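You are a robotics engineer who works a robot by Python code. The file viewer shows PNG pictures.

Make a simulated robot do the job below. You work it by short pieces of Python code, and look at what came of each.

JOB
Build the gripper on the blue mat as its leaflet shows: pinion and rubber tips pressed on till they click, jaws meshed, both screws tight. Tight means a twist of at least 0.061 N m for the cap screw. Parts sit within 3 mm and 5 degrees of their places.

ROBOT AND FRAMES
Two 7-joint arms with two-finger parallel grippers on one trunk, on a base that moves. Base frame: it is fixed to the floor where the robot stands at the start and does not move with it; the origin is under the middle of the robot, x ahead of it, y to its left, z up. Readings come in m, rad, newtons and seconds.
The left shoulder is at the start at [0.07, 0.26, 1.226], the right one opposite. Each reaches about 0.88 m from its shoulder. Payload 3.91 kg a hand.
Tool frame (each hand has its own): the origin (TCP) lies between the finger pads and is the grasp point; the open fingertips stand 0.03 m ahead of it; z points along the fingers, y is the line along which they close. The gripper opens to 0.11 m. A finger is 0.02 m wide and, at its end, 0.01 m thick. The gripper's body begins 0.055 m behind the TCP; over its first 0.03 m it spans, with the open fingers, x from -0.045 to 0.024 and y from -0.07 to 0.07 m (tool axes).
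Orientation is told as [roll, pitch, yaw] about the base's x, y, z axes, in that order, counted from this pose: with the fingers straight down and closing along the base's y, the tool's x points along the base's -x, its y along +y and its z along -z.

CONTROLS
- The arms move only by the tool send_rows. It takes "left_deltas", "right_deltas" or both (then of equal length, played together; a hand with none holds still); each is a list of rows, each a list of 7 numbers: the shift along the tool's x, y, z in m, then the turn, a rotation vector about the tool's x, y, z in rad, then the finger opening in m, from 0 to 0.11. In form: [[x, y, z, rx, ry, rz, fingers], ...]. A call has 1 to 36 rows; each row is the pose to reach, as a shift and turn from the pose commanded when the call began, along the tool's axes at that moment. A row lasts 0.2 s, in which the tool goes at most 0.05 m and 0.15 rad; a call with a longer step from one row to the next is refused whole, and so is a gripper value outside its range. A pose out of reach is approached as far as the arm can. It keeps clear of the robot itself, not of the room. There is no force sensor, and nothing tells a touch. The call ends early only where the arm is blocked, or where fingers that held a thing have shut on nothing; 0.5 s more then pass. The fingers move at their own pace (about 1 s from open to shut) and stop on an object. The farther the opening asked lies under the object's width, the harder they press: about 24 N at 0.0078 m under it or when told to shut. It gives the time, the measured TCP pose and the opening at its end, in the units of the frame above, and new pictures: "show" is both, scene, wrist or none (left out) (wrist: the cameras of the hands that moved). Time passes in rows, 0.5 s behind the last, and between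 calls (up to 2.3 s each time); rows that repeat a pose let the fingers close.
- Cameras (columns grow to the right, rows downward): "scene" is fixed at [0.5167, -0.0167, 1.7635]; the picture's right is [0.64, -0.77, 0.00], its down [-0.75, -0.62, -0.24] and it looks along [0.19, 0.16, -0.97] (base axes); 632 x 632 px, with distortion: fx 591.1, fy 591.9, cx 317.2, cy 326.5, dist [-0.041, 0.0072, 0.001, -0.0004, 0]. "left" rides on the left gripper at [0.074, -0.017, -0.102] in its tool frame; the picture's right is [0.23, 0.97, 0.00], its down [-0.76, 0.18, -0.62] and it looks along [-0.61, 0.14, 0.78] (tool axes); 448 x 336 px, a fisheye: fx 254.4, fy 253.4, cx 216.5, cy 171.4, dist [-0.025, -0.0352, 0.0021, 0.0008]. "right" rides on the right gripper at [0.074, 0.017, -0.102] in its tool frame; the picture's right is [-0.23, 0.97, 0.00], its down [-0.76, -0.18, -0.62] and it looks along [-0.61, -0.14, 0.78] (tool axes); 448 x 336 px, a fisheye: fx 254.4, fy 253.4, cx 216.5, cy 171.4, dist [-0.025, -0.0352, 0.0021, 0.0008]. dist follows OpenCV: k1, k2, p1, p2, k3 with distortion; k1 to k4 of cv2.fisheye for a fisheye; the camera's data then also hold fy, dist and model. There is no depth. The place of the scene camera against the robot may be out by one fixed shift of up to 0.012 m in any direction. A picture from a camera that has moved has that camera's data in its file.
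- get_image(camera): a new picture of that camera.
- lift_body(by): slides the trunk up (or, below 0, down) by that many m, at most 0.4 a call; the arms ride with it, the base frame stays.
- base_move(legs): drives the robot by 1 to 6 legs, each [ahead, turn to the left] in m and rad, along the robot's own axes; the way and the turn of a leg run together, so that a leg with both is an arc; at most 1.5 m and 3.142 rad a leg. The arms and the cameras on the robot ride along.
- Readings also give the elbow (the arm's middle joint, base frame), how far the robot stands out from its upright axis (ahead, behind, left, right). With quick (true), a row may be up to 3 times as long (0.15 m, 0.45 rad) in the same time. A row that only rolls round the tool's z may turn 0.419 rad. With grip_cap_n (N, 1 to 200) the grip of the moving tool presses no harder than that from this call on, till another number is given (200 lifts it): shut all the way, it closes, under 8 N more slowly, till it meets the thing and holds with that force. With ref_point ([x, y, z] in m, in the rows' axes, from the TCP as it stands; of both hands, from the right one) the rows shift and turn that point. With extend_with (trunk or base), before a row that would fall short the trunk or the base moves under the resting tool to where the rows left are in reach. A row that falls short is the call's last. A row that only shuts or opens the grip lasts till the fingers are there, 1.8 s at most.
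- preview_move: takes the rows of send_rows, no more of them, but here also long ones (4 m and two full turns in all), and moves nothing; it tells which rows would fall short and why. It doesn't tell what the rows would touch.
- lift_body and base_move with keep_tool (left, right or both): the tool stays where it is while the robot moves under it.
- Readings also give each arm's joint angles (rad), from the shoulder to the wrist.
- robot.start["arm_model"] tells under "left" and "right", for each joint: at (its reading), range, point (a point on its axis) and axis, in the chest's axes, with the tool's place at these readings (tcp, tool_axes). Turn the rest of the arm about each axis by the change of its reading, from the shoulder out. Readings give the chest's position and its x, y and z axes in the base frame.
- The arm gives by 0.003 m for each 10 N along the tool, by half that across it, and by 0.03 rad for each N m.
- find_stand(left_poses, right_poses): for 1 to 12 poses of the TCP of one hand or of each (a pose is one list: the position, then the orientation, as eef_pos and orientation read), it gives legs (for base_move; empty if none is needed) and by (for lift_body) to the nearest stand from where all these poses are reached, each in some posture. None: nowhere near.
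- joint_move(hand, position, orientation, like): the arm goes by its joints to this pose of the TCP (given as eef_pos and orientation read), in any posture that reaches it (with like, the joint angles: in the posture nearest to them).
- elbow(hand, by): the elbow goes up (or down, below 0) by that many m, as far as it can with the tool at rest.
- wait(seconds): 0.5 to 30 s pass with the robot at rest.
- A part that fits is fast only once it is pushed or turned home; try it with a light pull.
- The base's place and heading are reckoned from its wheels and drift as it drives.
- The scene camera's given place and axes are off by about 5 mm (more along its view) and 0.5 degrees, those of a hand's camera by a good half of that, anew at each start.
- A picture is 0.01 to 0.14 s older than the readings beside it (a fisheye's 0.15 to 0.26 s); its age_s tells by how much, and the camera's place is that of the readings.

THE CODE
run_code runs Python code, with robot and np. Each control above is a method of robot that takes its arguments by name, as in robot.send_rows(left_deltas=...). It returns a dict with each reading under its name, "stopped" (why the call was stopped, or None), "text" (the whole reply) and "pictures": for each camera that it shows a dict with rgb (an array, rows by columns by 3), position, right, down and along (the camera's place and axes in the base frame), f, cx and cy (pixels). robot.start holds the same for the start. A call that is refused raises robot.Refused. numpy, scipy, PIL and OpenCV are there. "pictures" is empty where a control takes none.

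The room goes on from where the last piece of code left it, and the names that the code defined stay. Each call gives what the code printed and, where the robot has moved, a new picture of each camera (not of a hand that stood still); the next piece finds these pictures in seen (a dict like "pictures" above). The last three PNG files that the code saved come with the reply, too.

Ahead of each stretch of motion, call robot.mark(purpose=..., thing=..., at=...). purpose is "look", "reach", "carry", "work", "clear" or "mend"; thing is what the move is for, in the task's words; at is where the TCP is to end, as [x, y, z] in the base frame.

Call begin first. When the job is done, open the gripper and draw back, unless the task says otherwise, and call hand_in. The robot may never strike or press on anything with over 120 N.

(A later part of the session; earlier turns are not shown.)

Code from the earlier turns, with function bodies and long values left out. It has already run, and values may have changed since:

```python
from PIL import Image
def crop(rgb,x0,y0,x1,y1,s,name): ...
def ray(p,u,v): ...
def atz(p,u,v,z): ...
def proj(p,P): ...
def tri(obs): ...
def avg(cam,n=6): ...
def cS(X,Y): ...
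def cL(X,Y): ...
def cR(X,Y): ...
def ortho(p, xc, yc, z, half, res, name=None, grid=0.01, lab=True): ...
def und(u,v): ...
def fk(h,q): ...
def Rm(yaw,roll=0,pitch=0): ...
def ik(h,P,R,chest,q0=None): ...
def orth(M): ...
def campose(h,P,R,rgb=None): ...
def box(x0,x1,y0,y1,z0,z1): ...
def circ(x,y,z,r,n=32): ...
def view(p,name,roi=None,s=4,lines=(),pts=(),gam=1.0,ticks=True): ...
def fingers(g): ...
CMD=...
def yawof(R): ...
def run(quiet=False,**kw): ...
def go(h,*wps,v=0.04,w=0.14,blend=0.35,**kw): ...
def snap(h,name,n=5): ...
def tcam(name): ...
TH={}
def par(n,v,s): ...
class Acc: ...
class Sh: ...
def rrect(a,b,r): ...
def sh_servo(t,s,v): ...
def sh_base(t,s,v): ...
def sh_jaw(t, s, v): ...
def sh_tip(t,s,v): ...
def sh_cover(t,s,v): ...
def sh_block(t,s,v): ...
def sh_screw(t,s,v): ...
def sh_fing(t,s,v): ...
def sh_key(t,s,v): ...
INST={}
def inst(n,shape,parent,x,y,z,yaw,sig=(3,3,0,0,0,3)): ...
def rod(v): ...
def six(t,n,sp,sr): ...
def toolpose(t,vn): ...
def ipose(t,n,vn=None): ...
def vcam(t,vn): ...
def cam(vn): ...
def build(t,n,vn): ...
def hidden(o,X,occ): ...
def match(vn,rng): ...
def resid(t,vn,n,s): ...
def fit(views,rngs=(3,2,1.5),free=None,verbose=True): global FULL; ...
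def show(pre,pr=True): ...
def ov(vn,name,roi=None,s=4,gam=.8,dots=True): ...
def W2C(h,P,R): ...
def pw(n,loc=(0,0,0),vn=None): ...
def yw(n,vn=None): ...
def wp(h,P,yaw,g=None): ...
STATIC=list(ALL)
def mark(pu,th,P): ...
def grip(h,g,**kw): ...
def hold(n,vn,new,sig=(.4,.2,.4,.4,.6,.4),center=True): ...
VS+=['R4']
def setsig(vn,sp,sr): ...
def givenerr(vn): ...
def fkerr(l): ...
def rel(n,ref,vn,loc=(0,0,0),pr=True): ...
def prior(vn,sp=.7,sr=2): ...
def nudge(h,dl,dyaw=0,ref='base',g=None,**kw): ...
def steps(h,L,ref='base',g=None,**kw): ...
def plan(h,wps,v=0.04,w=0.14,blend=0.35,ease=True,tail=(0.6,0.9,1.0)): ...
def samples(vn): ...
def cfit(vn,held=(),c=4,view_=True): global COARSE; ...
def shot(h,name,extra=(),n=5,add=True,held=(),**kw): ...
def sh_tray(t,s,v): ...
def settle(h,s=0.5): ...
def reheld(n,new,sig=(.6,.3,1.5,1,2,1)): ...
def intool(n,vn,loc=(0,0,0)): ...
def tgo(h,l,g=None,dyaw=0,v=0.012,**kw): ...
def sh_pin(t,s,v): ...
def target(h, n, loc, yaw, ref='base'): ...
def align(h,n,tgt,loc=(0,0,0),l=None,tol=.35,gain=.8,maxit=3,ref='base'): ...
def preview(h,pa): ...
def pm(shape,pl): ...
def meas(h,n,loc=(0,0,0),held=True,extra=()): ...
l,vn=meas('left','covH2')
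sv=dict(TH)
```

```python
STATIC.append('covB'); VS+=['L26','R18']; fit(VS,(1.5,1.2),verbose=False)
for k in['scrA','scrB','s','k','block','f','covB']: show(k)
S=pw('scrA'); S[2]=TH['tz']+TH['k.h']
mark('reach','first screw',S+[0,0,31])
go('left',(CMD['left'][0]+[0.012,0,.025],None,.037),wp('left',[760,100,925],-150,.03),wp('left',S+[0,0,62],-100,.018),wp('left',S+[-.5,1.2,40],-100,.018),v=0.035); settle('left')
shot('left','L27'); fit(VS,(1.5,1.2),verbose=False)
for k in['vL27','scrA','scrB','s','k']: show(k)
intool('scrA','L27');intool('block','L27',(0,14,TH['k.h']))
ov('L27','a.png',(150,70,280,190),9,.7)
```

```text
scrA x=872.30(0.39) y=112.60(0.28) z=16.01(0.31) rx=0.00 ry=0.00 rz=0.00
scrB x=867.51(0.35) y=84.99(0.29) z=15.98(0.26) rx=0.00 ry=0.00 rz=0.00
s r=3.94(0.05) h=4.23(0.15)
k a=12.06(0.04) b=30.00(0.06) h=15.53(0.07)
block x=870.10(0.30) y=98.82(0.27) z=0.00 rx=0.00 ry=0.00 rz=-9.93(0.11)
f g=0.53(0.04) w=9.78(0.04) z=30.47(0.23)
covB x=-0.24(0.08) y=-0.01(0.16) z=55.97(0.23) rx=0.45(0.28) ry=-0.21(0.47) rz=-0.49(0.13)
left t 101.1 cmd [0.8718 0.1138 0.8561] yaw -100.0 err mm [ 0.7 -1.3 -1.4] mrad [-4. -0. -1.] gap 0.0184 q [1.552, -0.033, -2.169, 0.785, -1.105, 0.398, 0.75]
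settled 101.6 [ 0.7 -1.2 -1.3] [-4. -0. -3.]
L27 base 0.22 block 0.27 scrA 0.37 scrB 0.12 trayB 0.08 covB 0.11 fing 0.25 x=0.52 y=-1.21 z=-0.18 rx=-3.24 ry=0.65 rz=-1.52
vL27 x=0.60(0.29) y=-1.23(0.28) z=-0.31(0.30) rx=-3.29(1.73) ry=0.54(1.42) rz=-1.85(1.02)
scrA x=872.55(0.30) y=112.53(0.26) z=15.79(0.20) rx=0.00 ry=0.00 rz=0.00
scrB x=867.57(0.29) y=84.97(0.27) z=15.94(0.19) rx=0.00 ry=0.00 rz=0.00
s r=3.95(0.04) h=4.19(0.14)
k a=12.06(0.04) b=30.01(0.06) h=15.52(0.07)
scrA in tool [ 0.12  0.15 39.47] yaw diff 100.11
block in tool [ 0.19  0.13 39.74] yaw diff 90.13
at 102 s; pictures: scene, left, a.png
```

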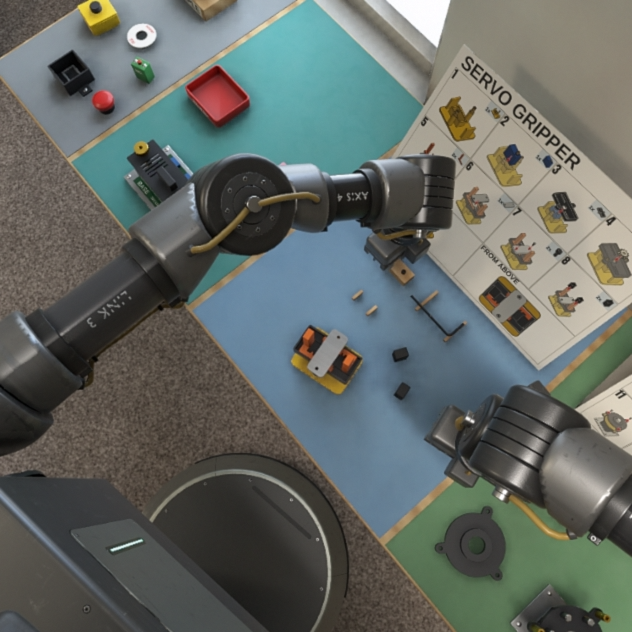

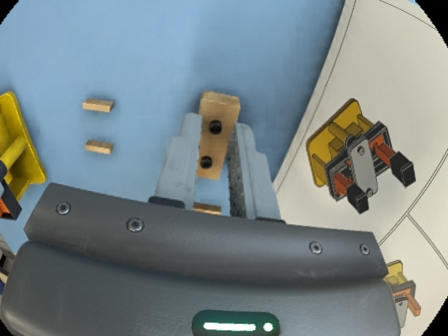

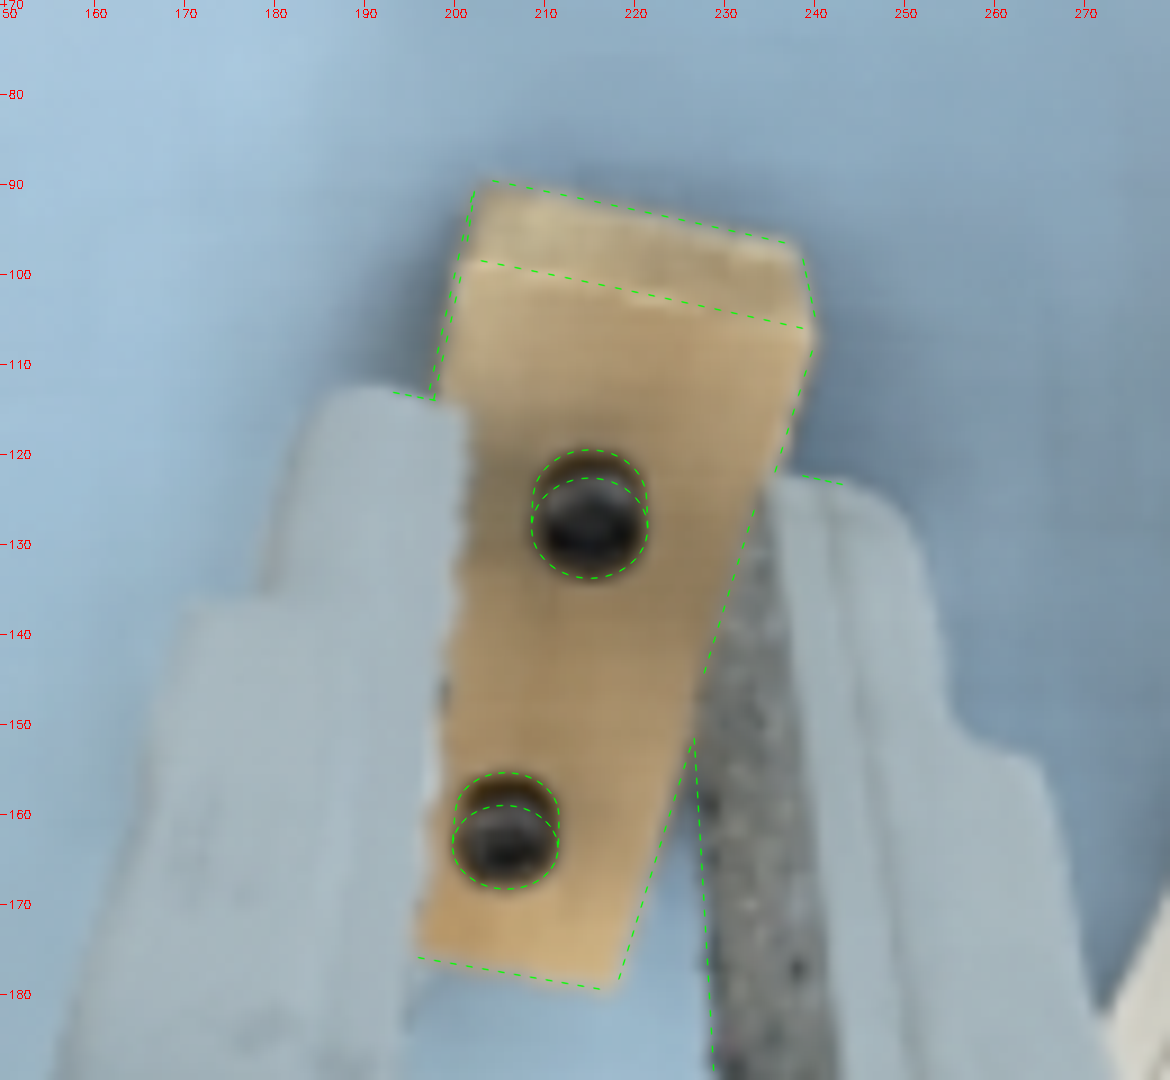

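```python
tgo('left',(.1,.15,8.7),0.014,v=0.005); settle('left')
shot('left','L28'); l=intool('scrA','L28'); lb=intool('block','L28',(0,14,TH['k.h']))
if abs(l[0])>.5 or lb[2]>31.4:
    tgo('left',(l[0]*.9,l[1]*.9,lb[2]-31.0)); settle('left'); shot('left','L28'); l=intool('scrA','L28'); lb=intool('block','L28',(0,14,TH['k.h']))
grip('left',0.0); settle('left')
hold('scrA','L28','scrH',(.3,.2,.2,1,1,0))
shot('left','L29',['scrH'],held=['scrH'],add=False); show('scrH'); intool('block','L29',(0,14,TH['k.h']))
Image.fromarray(np.hstack([ov(vn,None,(175,90,255,175),9,.7) for vn in('L28','L29')])).save('a.png')
```

```text
left t 102.4 cmd [0.872  0.1139 0.8474] yaw -100.0 err mm [ 1.  -1.1  0.5] mrad [-4.  2. -3.] gap 0.0141 q [1.536, -0.042, -2.18, 0.763, -1.096, 0.403, 0.744]
settled 102.9 [ 1.1 -1.2  0.6] [-4. -0. -3.]
L28 base 0.09 block 0.30 scrA 0.17 scrB 0.22 trayB 0.12 fing 0.28 x=0.86 y=-1.05 z=1.17 rx=-4.04 ry=-0.17 rz=-1.04
scrA in tool [-0.2  -0.25 32.26] yaw diff 100.06
block in tool [-0.14 -0.27 32.53] yaw diff 90.08
left t 103.3 cmd [0.8717 0.1137 0.8458] yaw -100.0 err mm [ 1.6 -0.9  2.1] mrad [-4. -0. -1.] gap 0.0141 q [1.536, -0.042, -2.18, 0.759, -1.096, 0.403, 0.742]
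settled 103.8 [ 1.6 -0.9  2.1] [-4. -0. -1.]
L28 base 0.09 block 0.28 scrA 0.25 scrB 0.22 trayB 0.12 fing 0.26 x=1.45 y=-0.75 z=2.56 rx=-3.95 ry=-0.30 rz=-0.54
scrA in tool [-0.43 -0.55 32.12] yaw diff 100.03
block in tool [-0.36 -0.57 32.39] yaw diff 90.05
left t 104.3 cmd [0.8717 0.1137 0.8458] yaw -100.0 err mm [ 1.6 -1.1  2.1] mrad [-2. -1. -3.] gap 0.0074 q [1.534, -0.045, -2.183, 0.754, -1.096, 0.405, 0.74]
settled 104.8 [ 1.6 -1.   2.1] [-2. -1. -3.]
held [-0.4281 -0.5532 32.1164] 100.0310750260802
L29 base 0.09 block 0.33 scrB 1.01 trayB 0.12 scrH 0.23 fing 0.30 x=1.50 y=-0.85 z=2.35 rx=-2.38 ry=0.54 rz=-0.54
scrH x=-0.31(0.17) y=-0.00(0.15) z=32.14(0.19) rx=-0.01(0.98) ry=-0.16(0.98) rz=100.03
block in tool [-0.32 -0.6  32.17] yaw diff 90.05
at 105 s; pictures: scene, left, a.png
```

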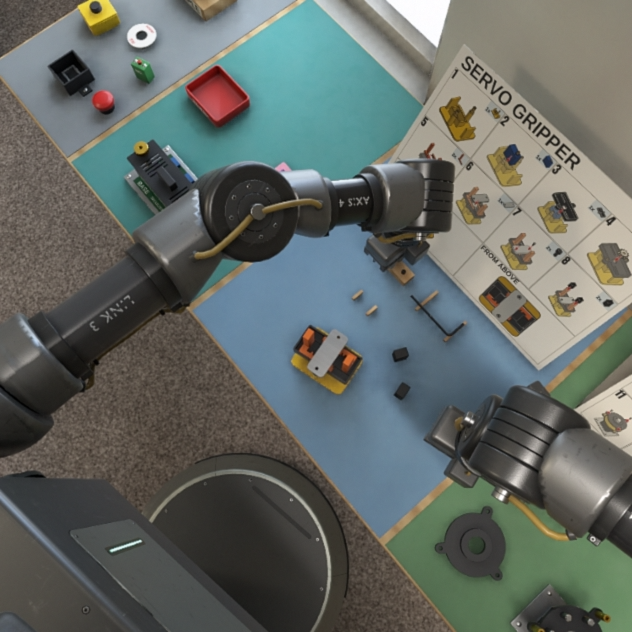

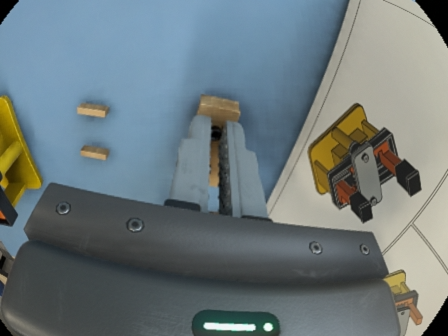

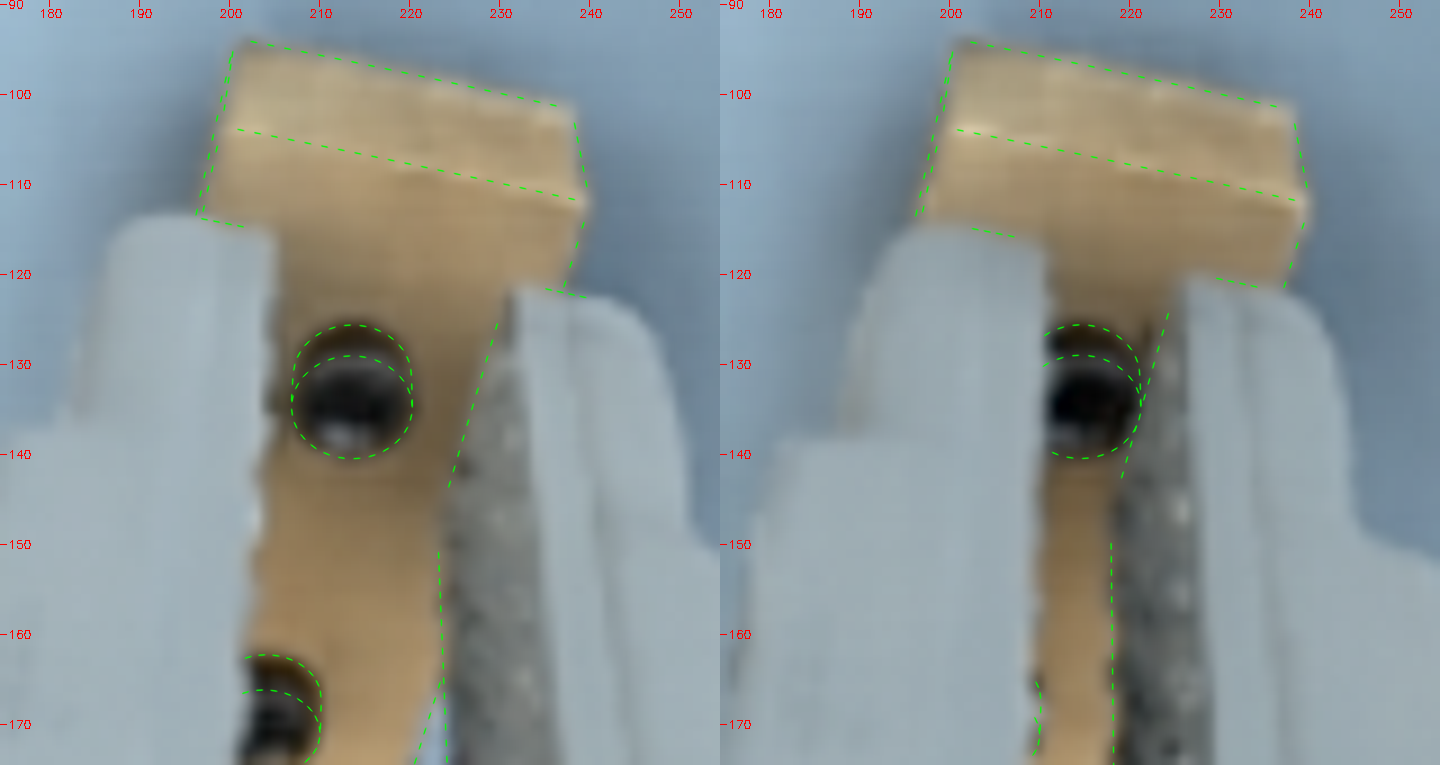

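```python
def sh_screwL(t,s,v):
    s.cyl(0,0,t('s.r',4),0,t('s.h',4.5)); s.cyl(0,0,t('s.sr',2.1,.4),-t('s.L',10,3),0,edges='bv')
INST['scrH']=(sh_screwL,'tool')
HF=pw('base',(0,TH['post'],63))
T=HF+[0,0,32.1+18]-[1.8,-1.6,-.5]
mark('carry','first screw',HF+[0,0,38])
P0=CMD['left'][0]
go('left',(P0+[-.0003,0,.008],None,None),(P0+[-.0003,0,.05],None,None),wp('left',[770,100,935],-60),wp('left',T+[0,0,14],-27),wp('left',T,-27),v=0.03); settle('left')
shot('left','L30',['scrH'],held=['scrH'],add=False); show('scrH'); rel('scrH','base','L30')
Image.fromarray(np.hstack([ov('L30',None,(185,90,245,160),12,.7,k) for k in(False,True)])).save('a.png'); ov('L30','b.png',(60,0,400,240),4)
```

```text
left t 108.3 cmd [0.6979 0.0938 0.9141] yaw -27.0 err mm [ 2.6 -0.  -0.7] mrad [-4. -0. -3.] gap 0.0075 q [1.676, 0.229, -1.904, 1.815, -1.243, 0.026, 2.677]
settled 108.8 [ 2.6 -0.  -0.7] [-4. -0. -3.]
L30 base 0.23 tipA 0.39 tipB 0.32 block 0.42 trayB 0.31 jawF 0.28 jawN 0.36 covB 0.32 scrH 0.26 fing 0.27 x=1.14 y=-0.11 z=-1.18 rx=-5.37 ry=1.11 rz=-4.24
scrH x=-0.23(0.17) y=0.05(0.14) z=32.16(0.19) rx=-0.40(0.87) ry=0.05(0.95) rz=100.03
scrH (0, 0, 0) in base [-1.3  29.66 80.27] yaw,ry,rx [157.01  -0.09  -0.05]
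at 109 s; pictures: scene, left, a.png, b.png
```

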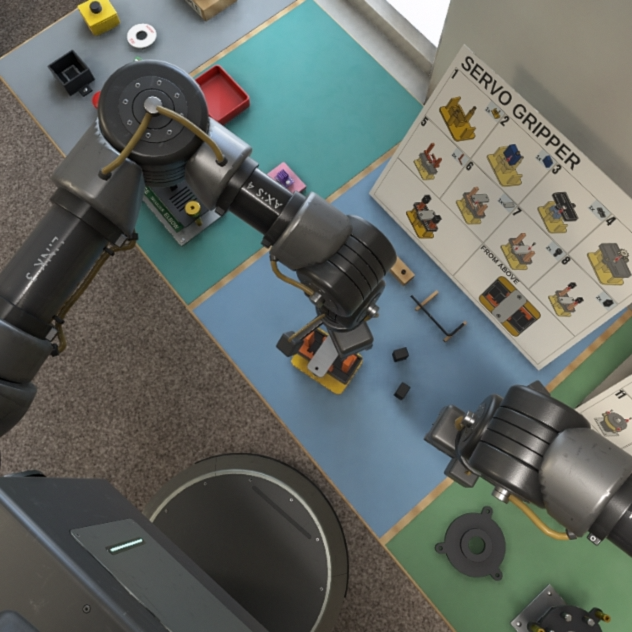

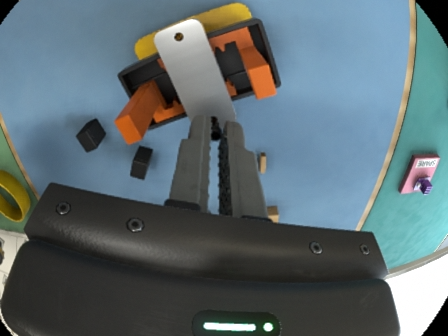

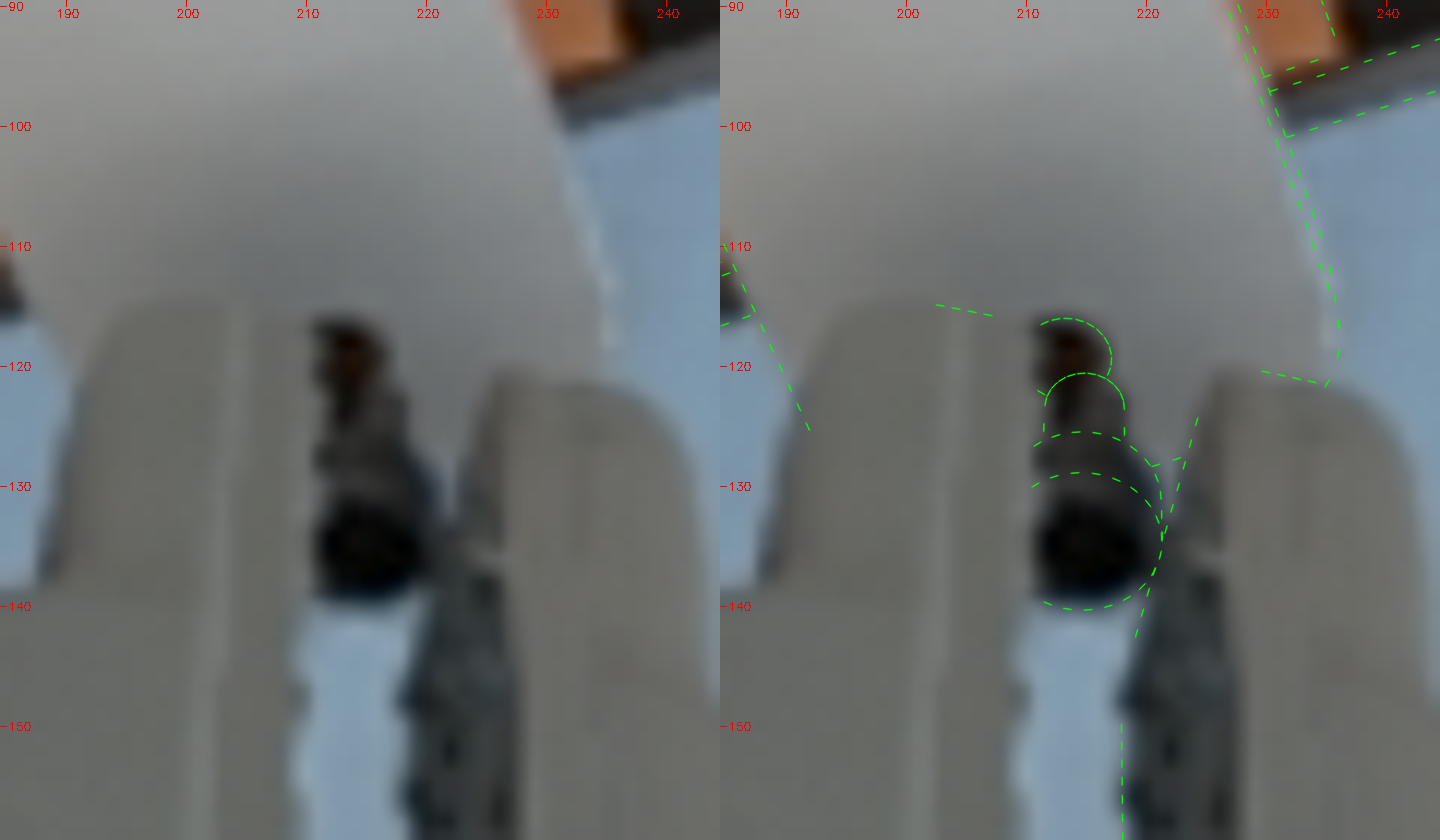

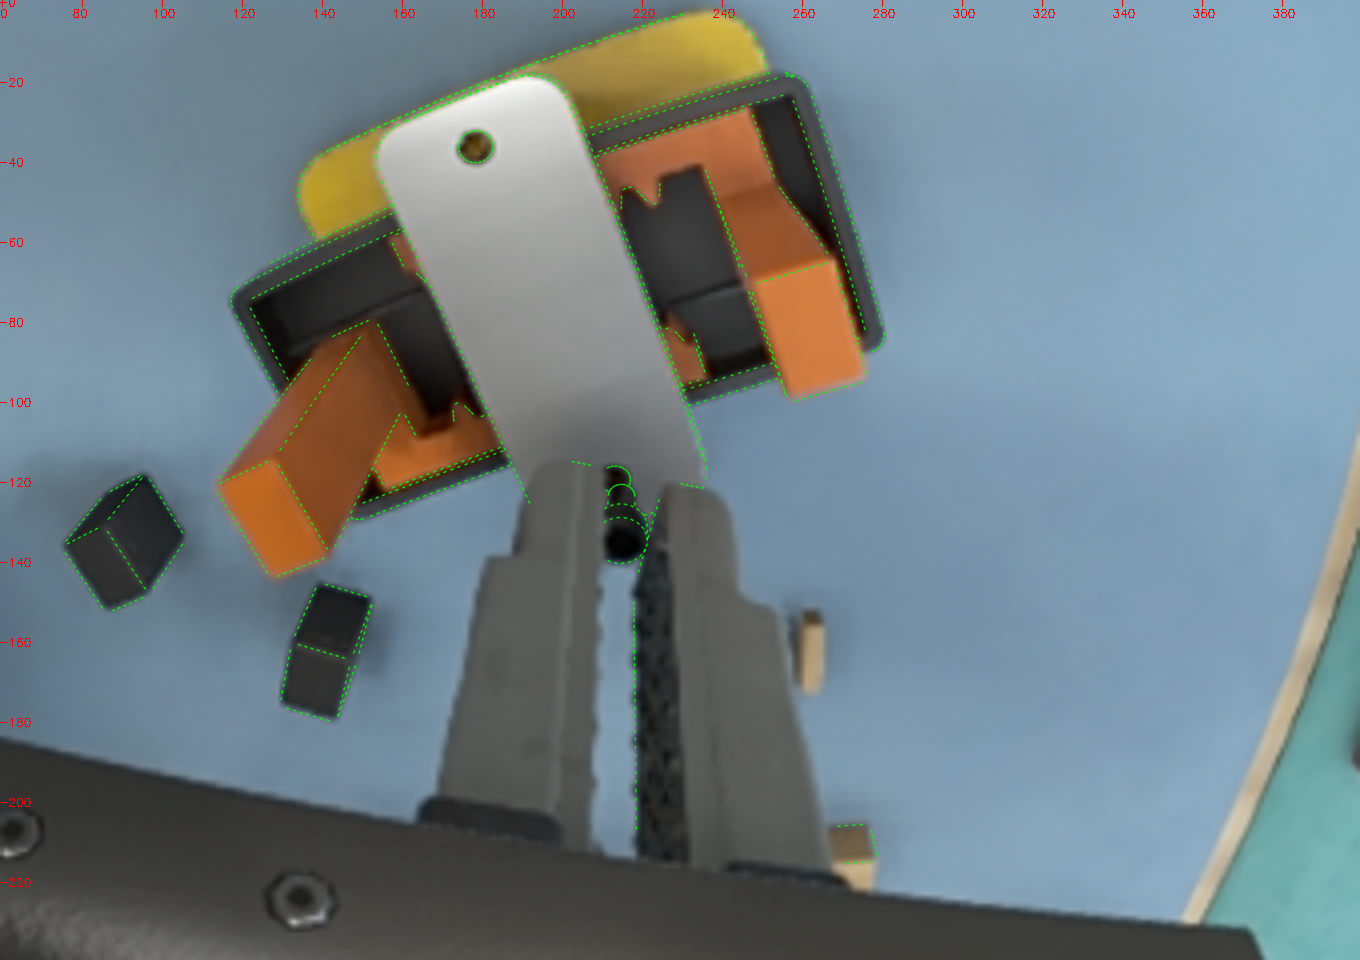

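```python
inst('scrX',sh_screwL,'tool@L30',TH['scrH:x'],TH['scrH:y'],TH['scrH:z'],0,(.3,.2,.2,1,1,0))
shot('right','R19',['scrX'],add=False,n=8)
print(proj(cam('R19'),pw('scrX')*1e-3))
Image.fromarray(np.hstack([ov('R19',None,(0,80,45,125),18,.7,k) for k in(False,True)])).save('a.png')
view(cam('L28'),'b.png',(290,85,440,230),8)
```

```text
R19 base 0.17 tipA 0.22 tipB 0.20 trayB 0.12 pinB 0.36 jawF 0.15 jawN 0.22 covB 0.16 scrX 0.51 fing 0.21 x=-0.44 y=-1.44 z=-0.18 rx=0.01 ry=1.17 rz=2.25
[[  7.1631 108.5225]]
at 109 s; pictures: a.png, b.png
```

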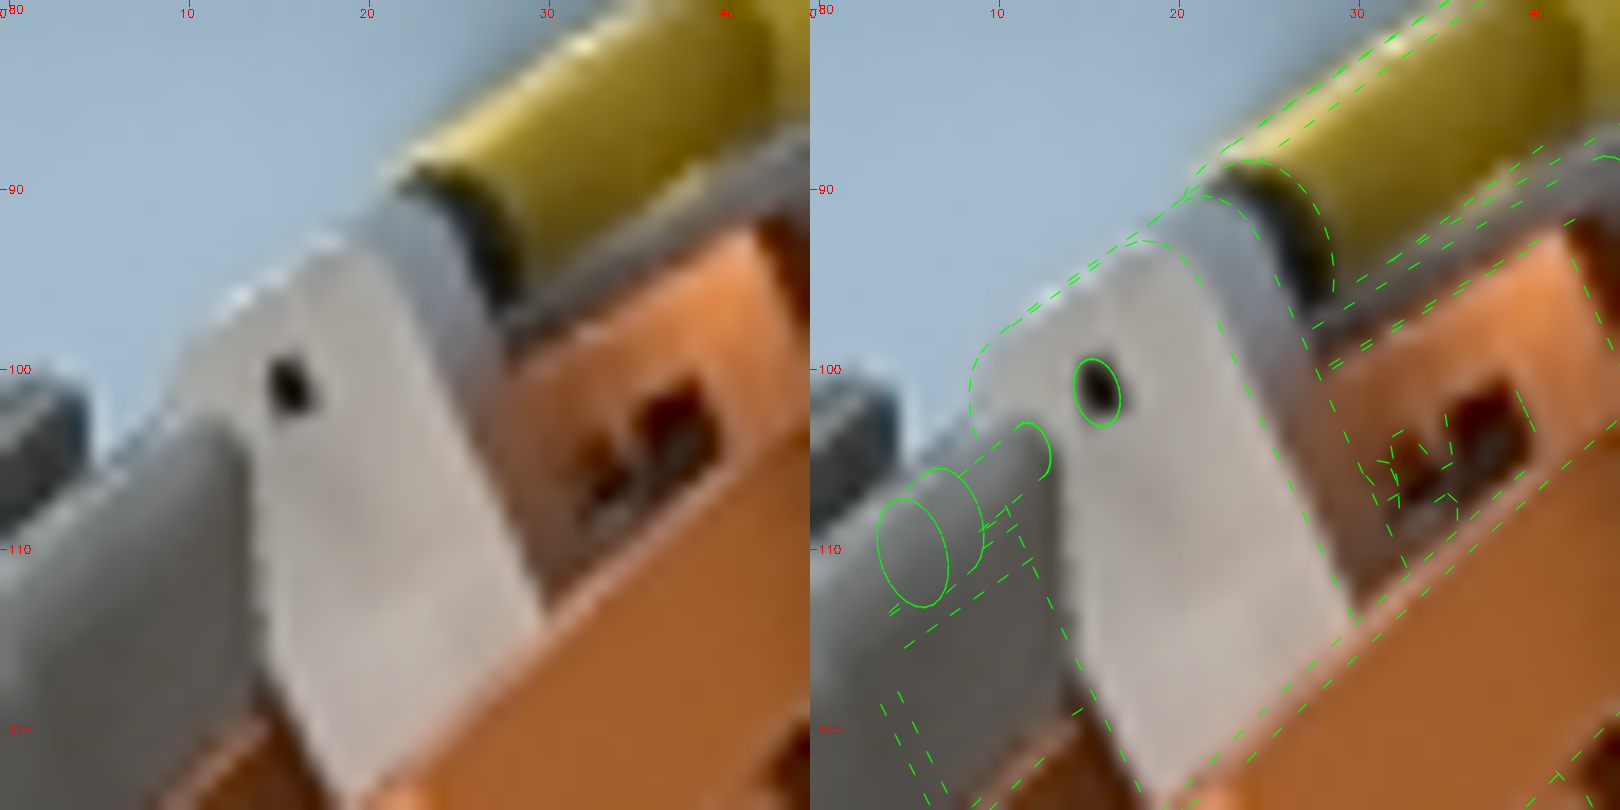

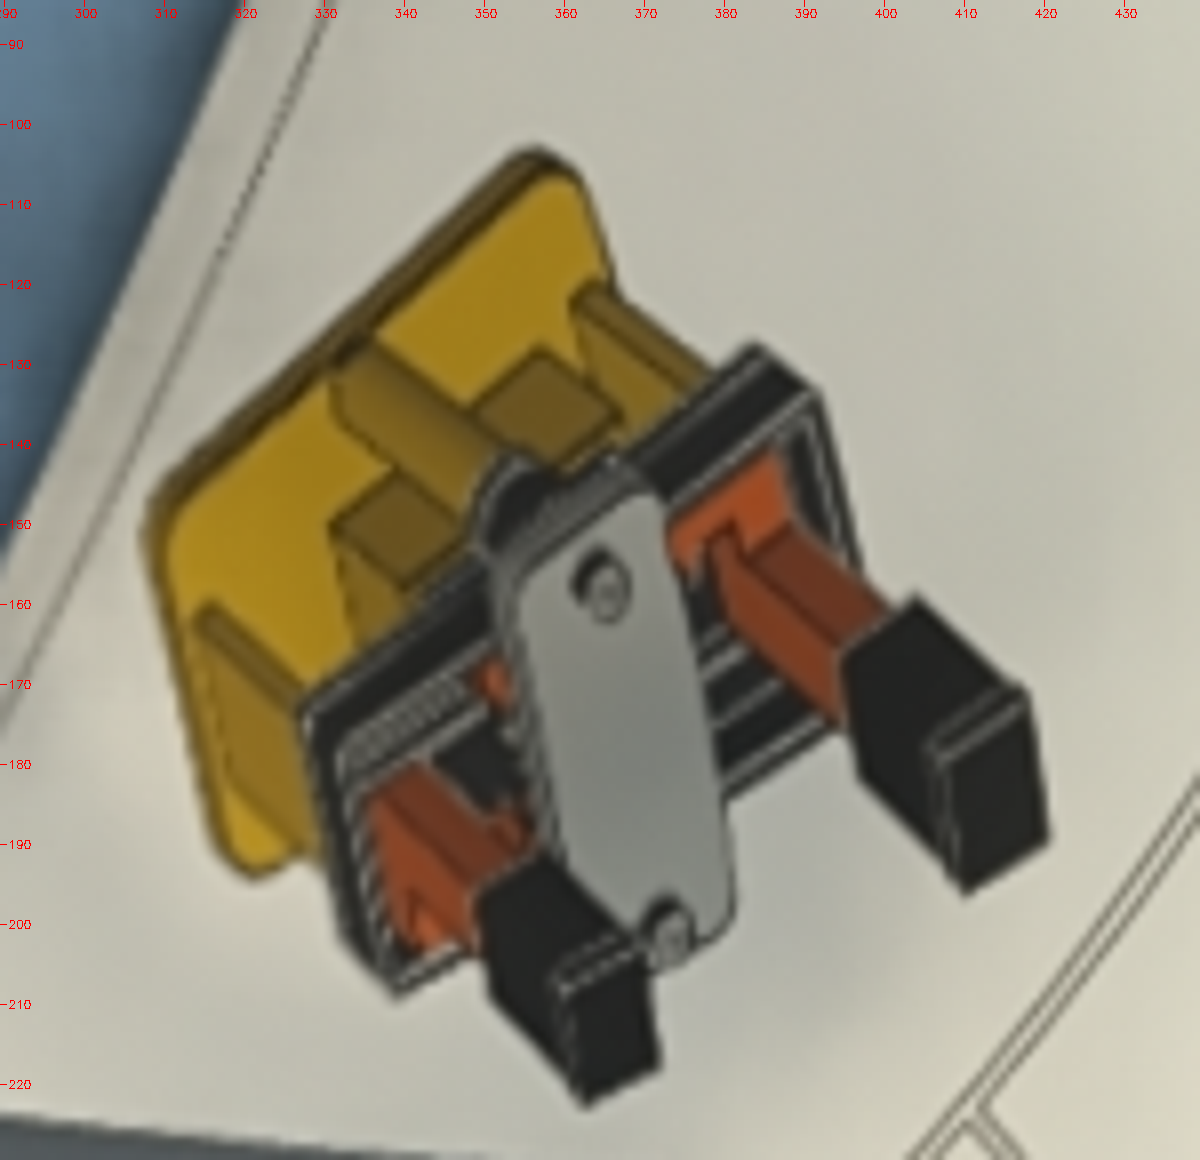

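```python
steps('left',[(1.1,.4,-2),(1.2,.45,-4.5),(1.2,.45,-6.8)],quiet=True); l,vn=meas('left','scrH',held=False)
Image.fromarray(np.hstack([ov(vn,None,(185,90,245,160),10,.7,k) for k in(False,True)])).save('a.png')
```

```text
settled 110.2 [ 0.8 -2.6 -0.6] [-5.  0. -3.]
A9 base 0.19 tipA 0.37 tipB 0.25 block 0.54 trayB 0.32 jawF 0.29 jawN 0.33 covB 0.34 scrH 0.34 fing 0.28 x=0.06 y=-1.70 z=-0.66 rx=-5.50 ry=1.32 rz=-4.47
scrH (0, 0, 0) in base [ 1.38 28.87 73.98] yaw,ry,rx [156.99  -0.08  -0.04]
at 110 s; pictures: scene, left, a.png
```

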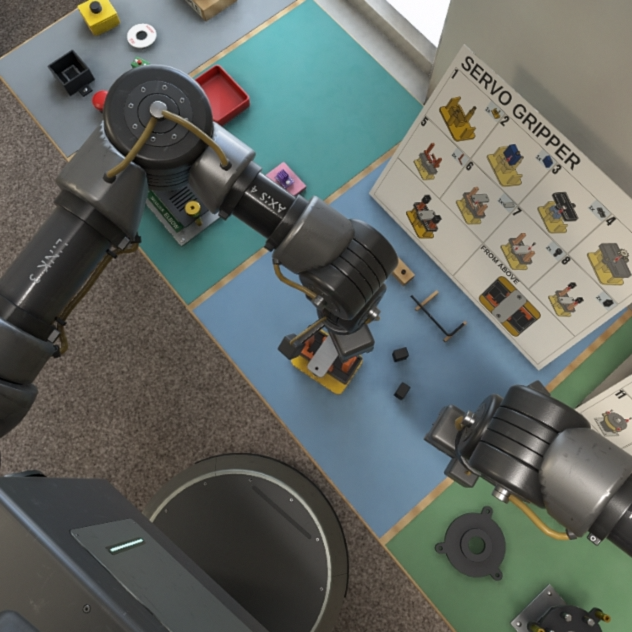

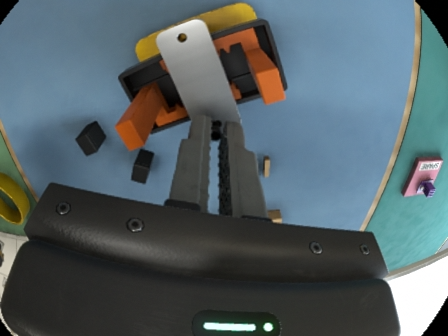

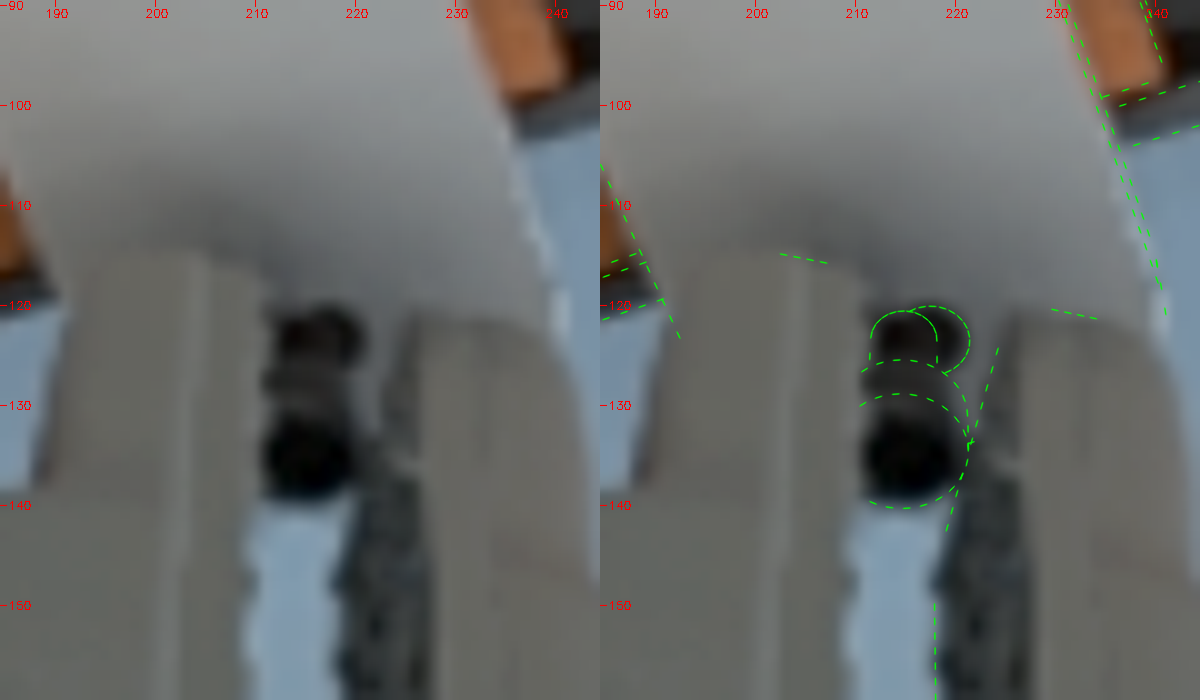

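```python
def center(h,n,tgt,l,z=None,tol=.28,maxit=4,loc=(0,0,0),gain=.9):
    vn=None
    for it in range(maxit):
        e=np.array(tgt)-l[:2]
        if np.linalg.norm(e)<tol: break
        steps(h,[(gain*e[0],gain*e[1],(z-l[2]) if (z is not None and it==0) else 0)],quiet=True); l,vn=meas(h,n,loc,held=False)
    return l,vn
l,vn=center('left','scrH',(0,30.2),l,z=73.3)
e=np.array([0,30.2])-l[:2]
if np.linalg.norm(e)<.4:
    steps('left',[(*e,-.8),(*e,-1.8),(*e,-3)],quiet=True); reheld('scrH','scrH2',(.3,.2,.2,2,4,0)); l,vn=meas('left','scrH2')
Image.fromarray(np.hstack([ov(vn,None,(185,90,245,160),10,.7,k) for k in(False,True)])).save('a.png')
```

```text
settled 111.4 [ 0.4 -2.6  0.2] [-4. -0. -3.]
A10 base 0.17 tipA 0.34 tipB 0.35 block 0.50 trayB 0.34 jawF 0.29 jawN 0.37 covB 0.37 scrH 0.33 fing 0.32 x=-0.36 y=-1.56 z=-0.77 rx=-5.80 ry=1.40 rz=-4.75
scrH (0, 0, 0) in base [-0.03 29.66 73.18] yaw,ry,rx [156.98  -0.06  -0.04]
settled 112.3 [ 0.4 -2.6 -0.1] [-4. -0. -3.]
A11 base 0.13 tipA 0.37 tipB 0.36 block 0.34 trayB 0.33 jawF 0.30 jawN 0.40 covB 0.34 scrH 0.31 fing 0.27 x=-0.52 y=-1.43 z=-0.51 rx=-5.84 ry=0.51 rz=-4.52
scrH (0, 0, 0) in base [-0.14 30.03 73.44] yaw,ry,rx [156.99  -0.07  -0.09]
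settled 113.6 [ 1.1 -0.8  0.4] [-4. -0. -3.]
A12 base 0.19 tipA 0.31 tipB 0.32 block 0.37 trayB 0.34 jawF 0.32 jawN 0.39 covB 0.43 scrH2 0.15 fing 0.28 x=0.64 y=-0.81 z=-0.58 rx=-5.86 ry=0.52 rz=-4.67
scrH2 (0, 0, 0) in base [-0.52 31.36 70.36] yaw,ry,rx [156.98  -0.06  -0.66]
at 114 s; pictures: scene, left, a.png
```

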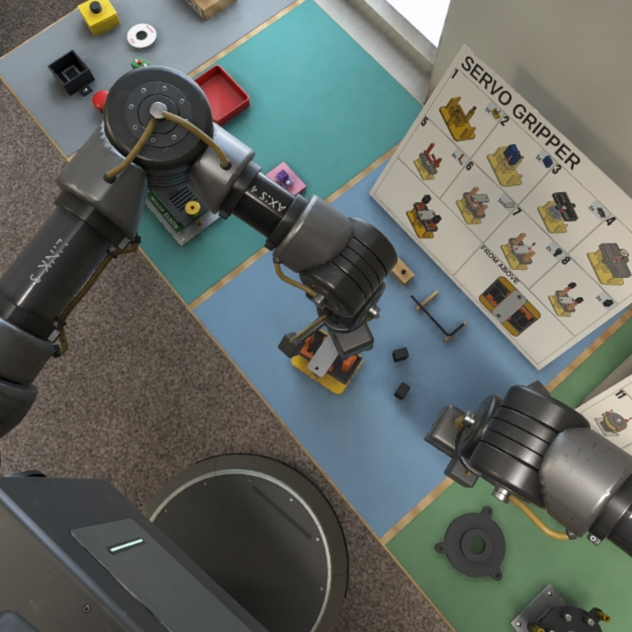

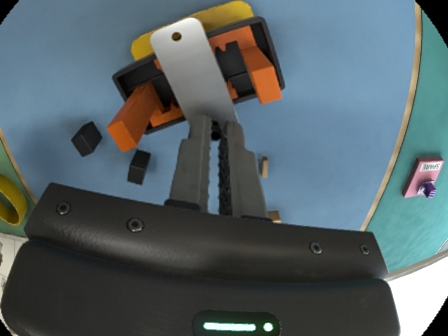

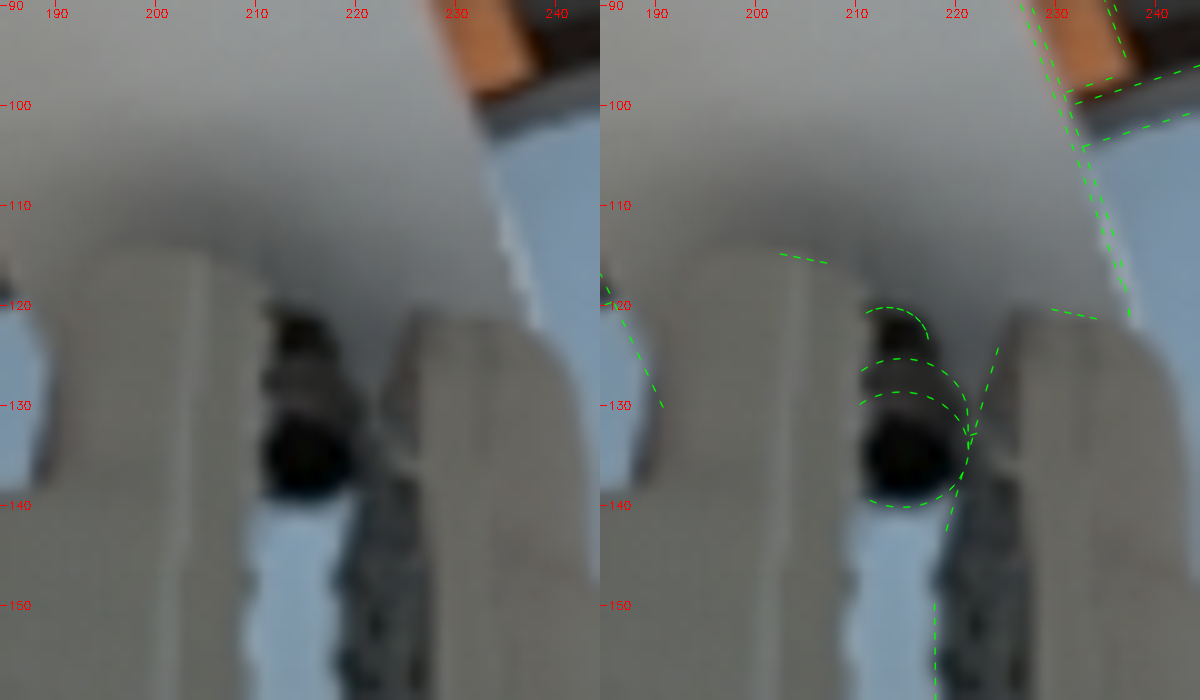

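```python
par('s.L',7,1.5)
l,vn=center('left','scrH',(0,30.2),l,z=70.2,gain=1,tol=.35)
e=np.array([0,30.2])-l[:2]
steps('left',[(*e,-2)],quiet=True); l,vn=meas('left','scrH2')
Image.fromarray(np.hstack([ov(vn,None,(185,90,245,160),10,.7,k) for k in(False,True)])).save('a.png')
```

```text
settled 114.8 [ 0.7 -1.3 -1.6] [-4. -0. -3.]
A13 base 0.15 tipA 0.40 tipB 0.38 block 0.20 trayB 0.32 jawF 0.29 jawN 0.38 covB 0.41 scrH 0.20 fing 0.27 x=0.51 y=-1.53 z=-0.80 rx=-5.48 ry=-0.33 rz=-4.70
scrH (0, 0, 0) in base [ 0.72 30.08 70.  ] yaw,ry,rx [156.98  -0.11  -0.13]
settled 115.9 [ 0.6 -0.3 -1.2] [-4. -0. -3.]
A14 base 0.15 tipA 0.40 tipB 0.30 block 0.19 trayB 0.29 jawF 0.31 jawN 0.43 covB 0.38 scrH 0.26 fing 0.28 x=0.81 y=-0.81 z=-1.02 rx=-5.49 ry=-0.05 rz=-5.03
scrH (0, 0, 0) in base [-0.69 30.56 69.77] yaw,ry,rx [156.96  -0.1   -0.12]
settled 117.0 [ 2.3 -2.7  0.4] [-4. -0. -3.]
A15 base 0.16 tipA 0.37 tipB 0.35 block 0.18 trayB 0.32 jawF 0.27 jawN 0.31 covB 0.50 scrH 0.21 fing 0.28 x=0.96 y=-1.76 z=-1.22 rx=-5.27 ry=0.56 rz=-4.66
scrH (0, 0, 0) in base [ 0.95 30.24 69.58] yaw,ry,rx [156.98  -0.1   -0.08]
settled 118.2 [ 1.  -2.2 -0.4] [-4. -0. -3.]
A16 base 0.16 tipA 0.37 tipB 0.35 block 0.54 trayB 0.30 jawF 0.30 jawN 0.35 covB 0.38 scrH 0.23 fing 0.34 x=0.40 y=-1.25 z=-1.52 rx=-5.25 ry=1.08 rz=-5.49
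scrH (0, 0, 0) in base [-0.56 29.67 69.27] yaw,ry,rx [156.93  -0.09  -0.05]
settled 119.3 [ 0.7 -2.8 -1.2] [-4. -0. -3.]
A17 base 0.17 tipA 0.45 tipB 0.36 block 0.30 trayB 0.24 jawF 0.36 jawN 0.30 covB 0.36 scrH2 0.18 fing 0.34 x=0.03 y=-2.21 z=-0.84 rx=-4.89 ry=2.53 rz=-5.12
scrH2 (0, 0, 0) in base [ 0.84 29.66 67.95] yaw,ry,rx [156.96   0.2   -0.26]
at 119 s; pictures: scene, a.png
```

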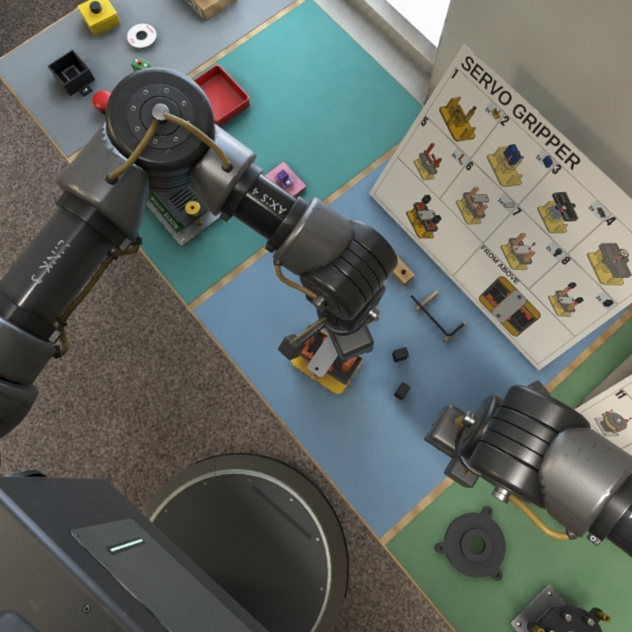

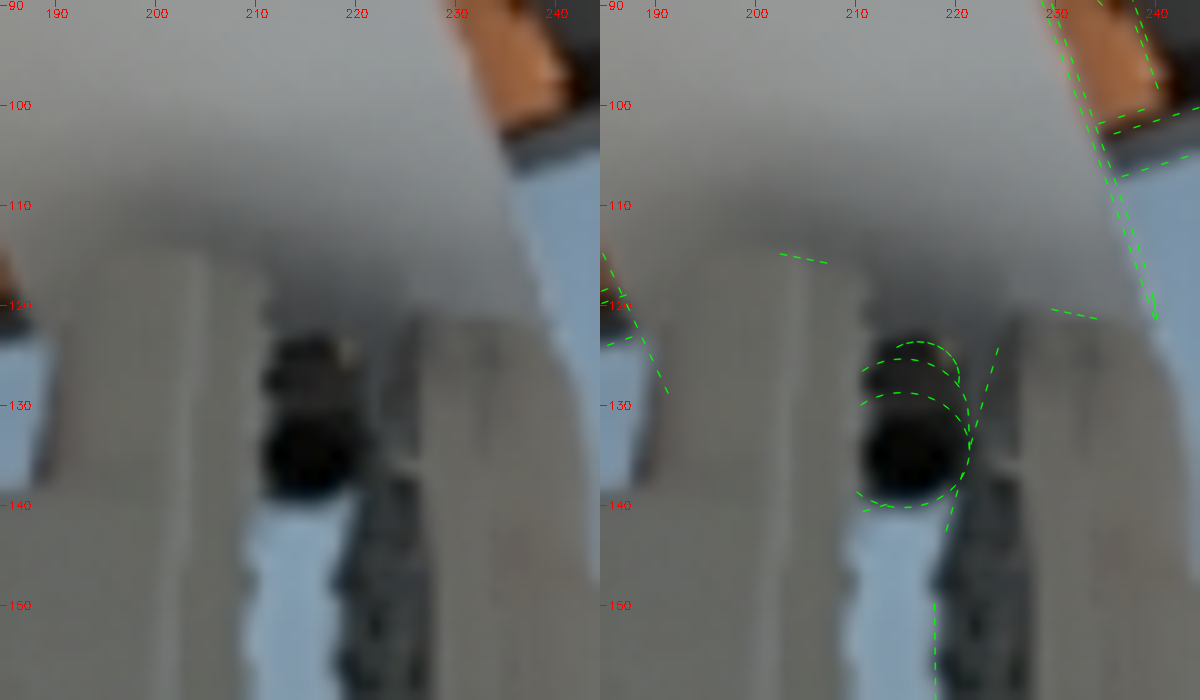

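```python
sv=dict(TH)
for vn in['L30','A9','A10','A11','A12','A13','A14','A15','A16','A17']:
    TH.update(sv)
    fit([vn],(1.5,1.2),free=lambda k:k.split(':')[0]=='v'+vn or k in('covB:x','covB:y','covB:rz','base:x','base:y','base:rz'),verbose=False)
    print(vn,'hole',rel('covB','base',vn,(0,30.2,7),False)[0].round(2),'screw',rel('scrH','base',vn,(0,0,0),False)[0].round(2),'base',[float(round(TH['base:'+k]-sv['base:'+k],2)) for k in('x','y','rz')])
TH.update(sv)
Image.fromarray(np.vstack([np.hstack([view(cam(vn),None,(203,112,229,143),13,gam=.6) for vn in r_]) for r_ in(('L30','A9','A10','A11','A12'),('A13','A14','A15','A16','A17'))])).save('a.png')
```

```text
L30 hole [ 0.26 30.27 63.11] screw [-1.14 29.71 80.14] base [0.73, -0.5, 0.21]
A9 hole [ 0.31 30.28 63.11] screw [ 1.53 28.9  73.84] base [0.55, -0.61, 0.28]
A10 hole [ 0.29 30.25 63.11] screw [ 0.12 29.69 73.03] base [0.52, -0.57, 0.33]
A11 hole [ 0.21 30.22 63.11] screw [-0.   30.06 73.29] base [0.56, -0.65, 0.26]
A12 hole [ 0.01 30.55 63.11] screw [-0.37 31.43 70.23] base [0.47, -0.47, 0.29]
A13 hole [ 0.16 30.55 63.11] screw [ 0.86 30.15 69.89] base [0.29, -0.49, 0.35]
A14 hole [ 0.04 30.54 63.11] screw [-0.55 30.63 69.66] base [0.29, -0.5, 0.36]
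A15 hole [ 0.26 30.58 63.11] screw [ 1.08 30.27 69.46] base [0.44, -0.65, 0.29]
A16 hole [-0.11 30.41 63.11] screw [-0.44 29.71 69.1 ] base [0.57, -0.57, 0.31]
A17 hole [ 0.27 30.12 63.11] screw [ 1.   29.68 67.9 ] base [0.51, -0.71, 0.24]
at 119 s; pictures: a.png
```

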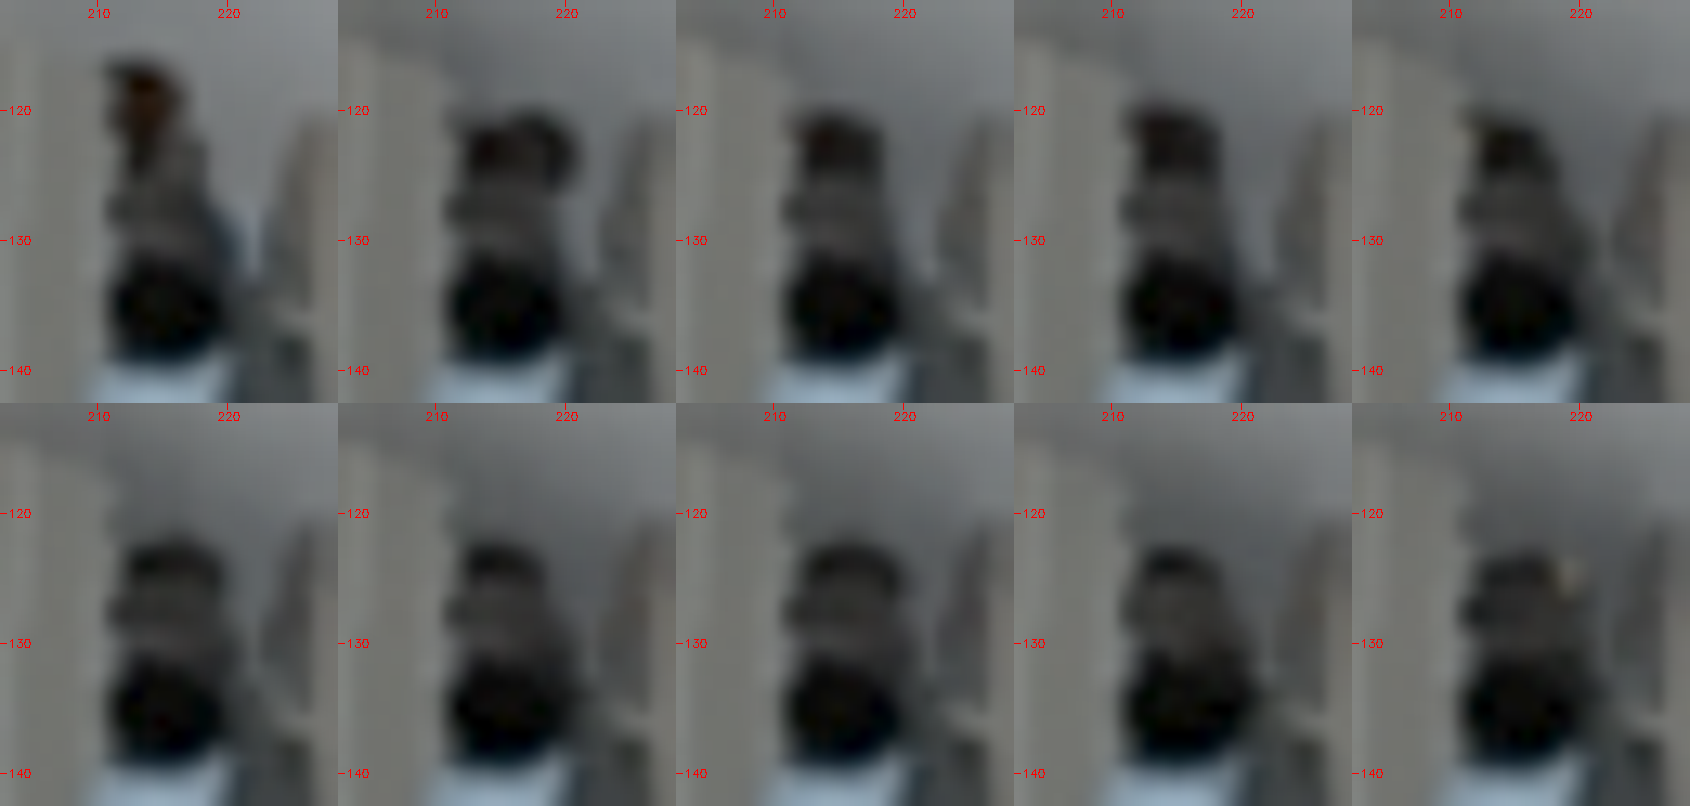

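```python
par('s.L',10,1)
steps('left',[(-.3,.1,-1),(-.3,.1,-2.2)],quiet=True); l,vn=meas('left','scrH2'); show('scrH2')
Image.fromarray(np.hstack([ov(vn,None,(185,90,245,160),10,.7,k) for k in(False,True)])).save('a.png')
```

```text
settled 120.5 [ 1.5 -1.4 -0.7] [-4.  2. -3.]
A18 base 0.23 tipA 0.47 tipB 0.40 block 0.78 trayB 0.20 jawF 0.39 jawN 0.33 covB 0.36 scrH2 0.18 fing 0.36 x=0.54 y=-1.23 z=-0.95 rx=-8.50 ry=3.35 rz=-0.40
scrH2 (0, 0, 0) in base [-0.26 30.32 65.62] yaw,ry,rx [157.23   0.33  -0.24]
scrH2 x=-0.17(0.20) y=0.08(0.16) z=32.18(0.19) rx=-0.24(1.92) ry=-0.24(3.69) rz=100.03
at 120 s; pictures: scene, a.png
```

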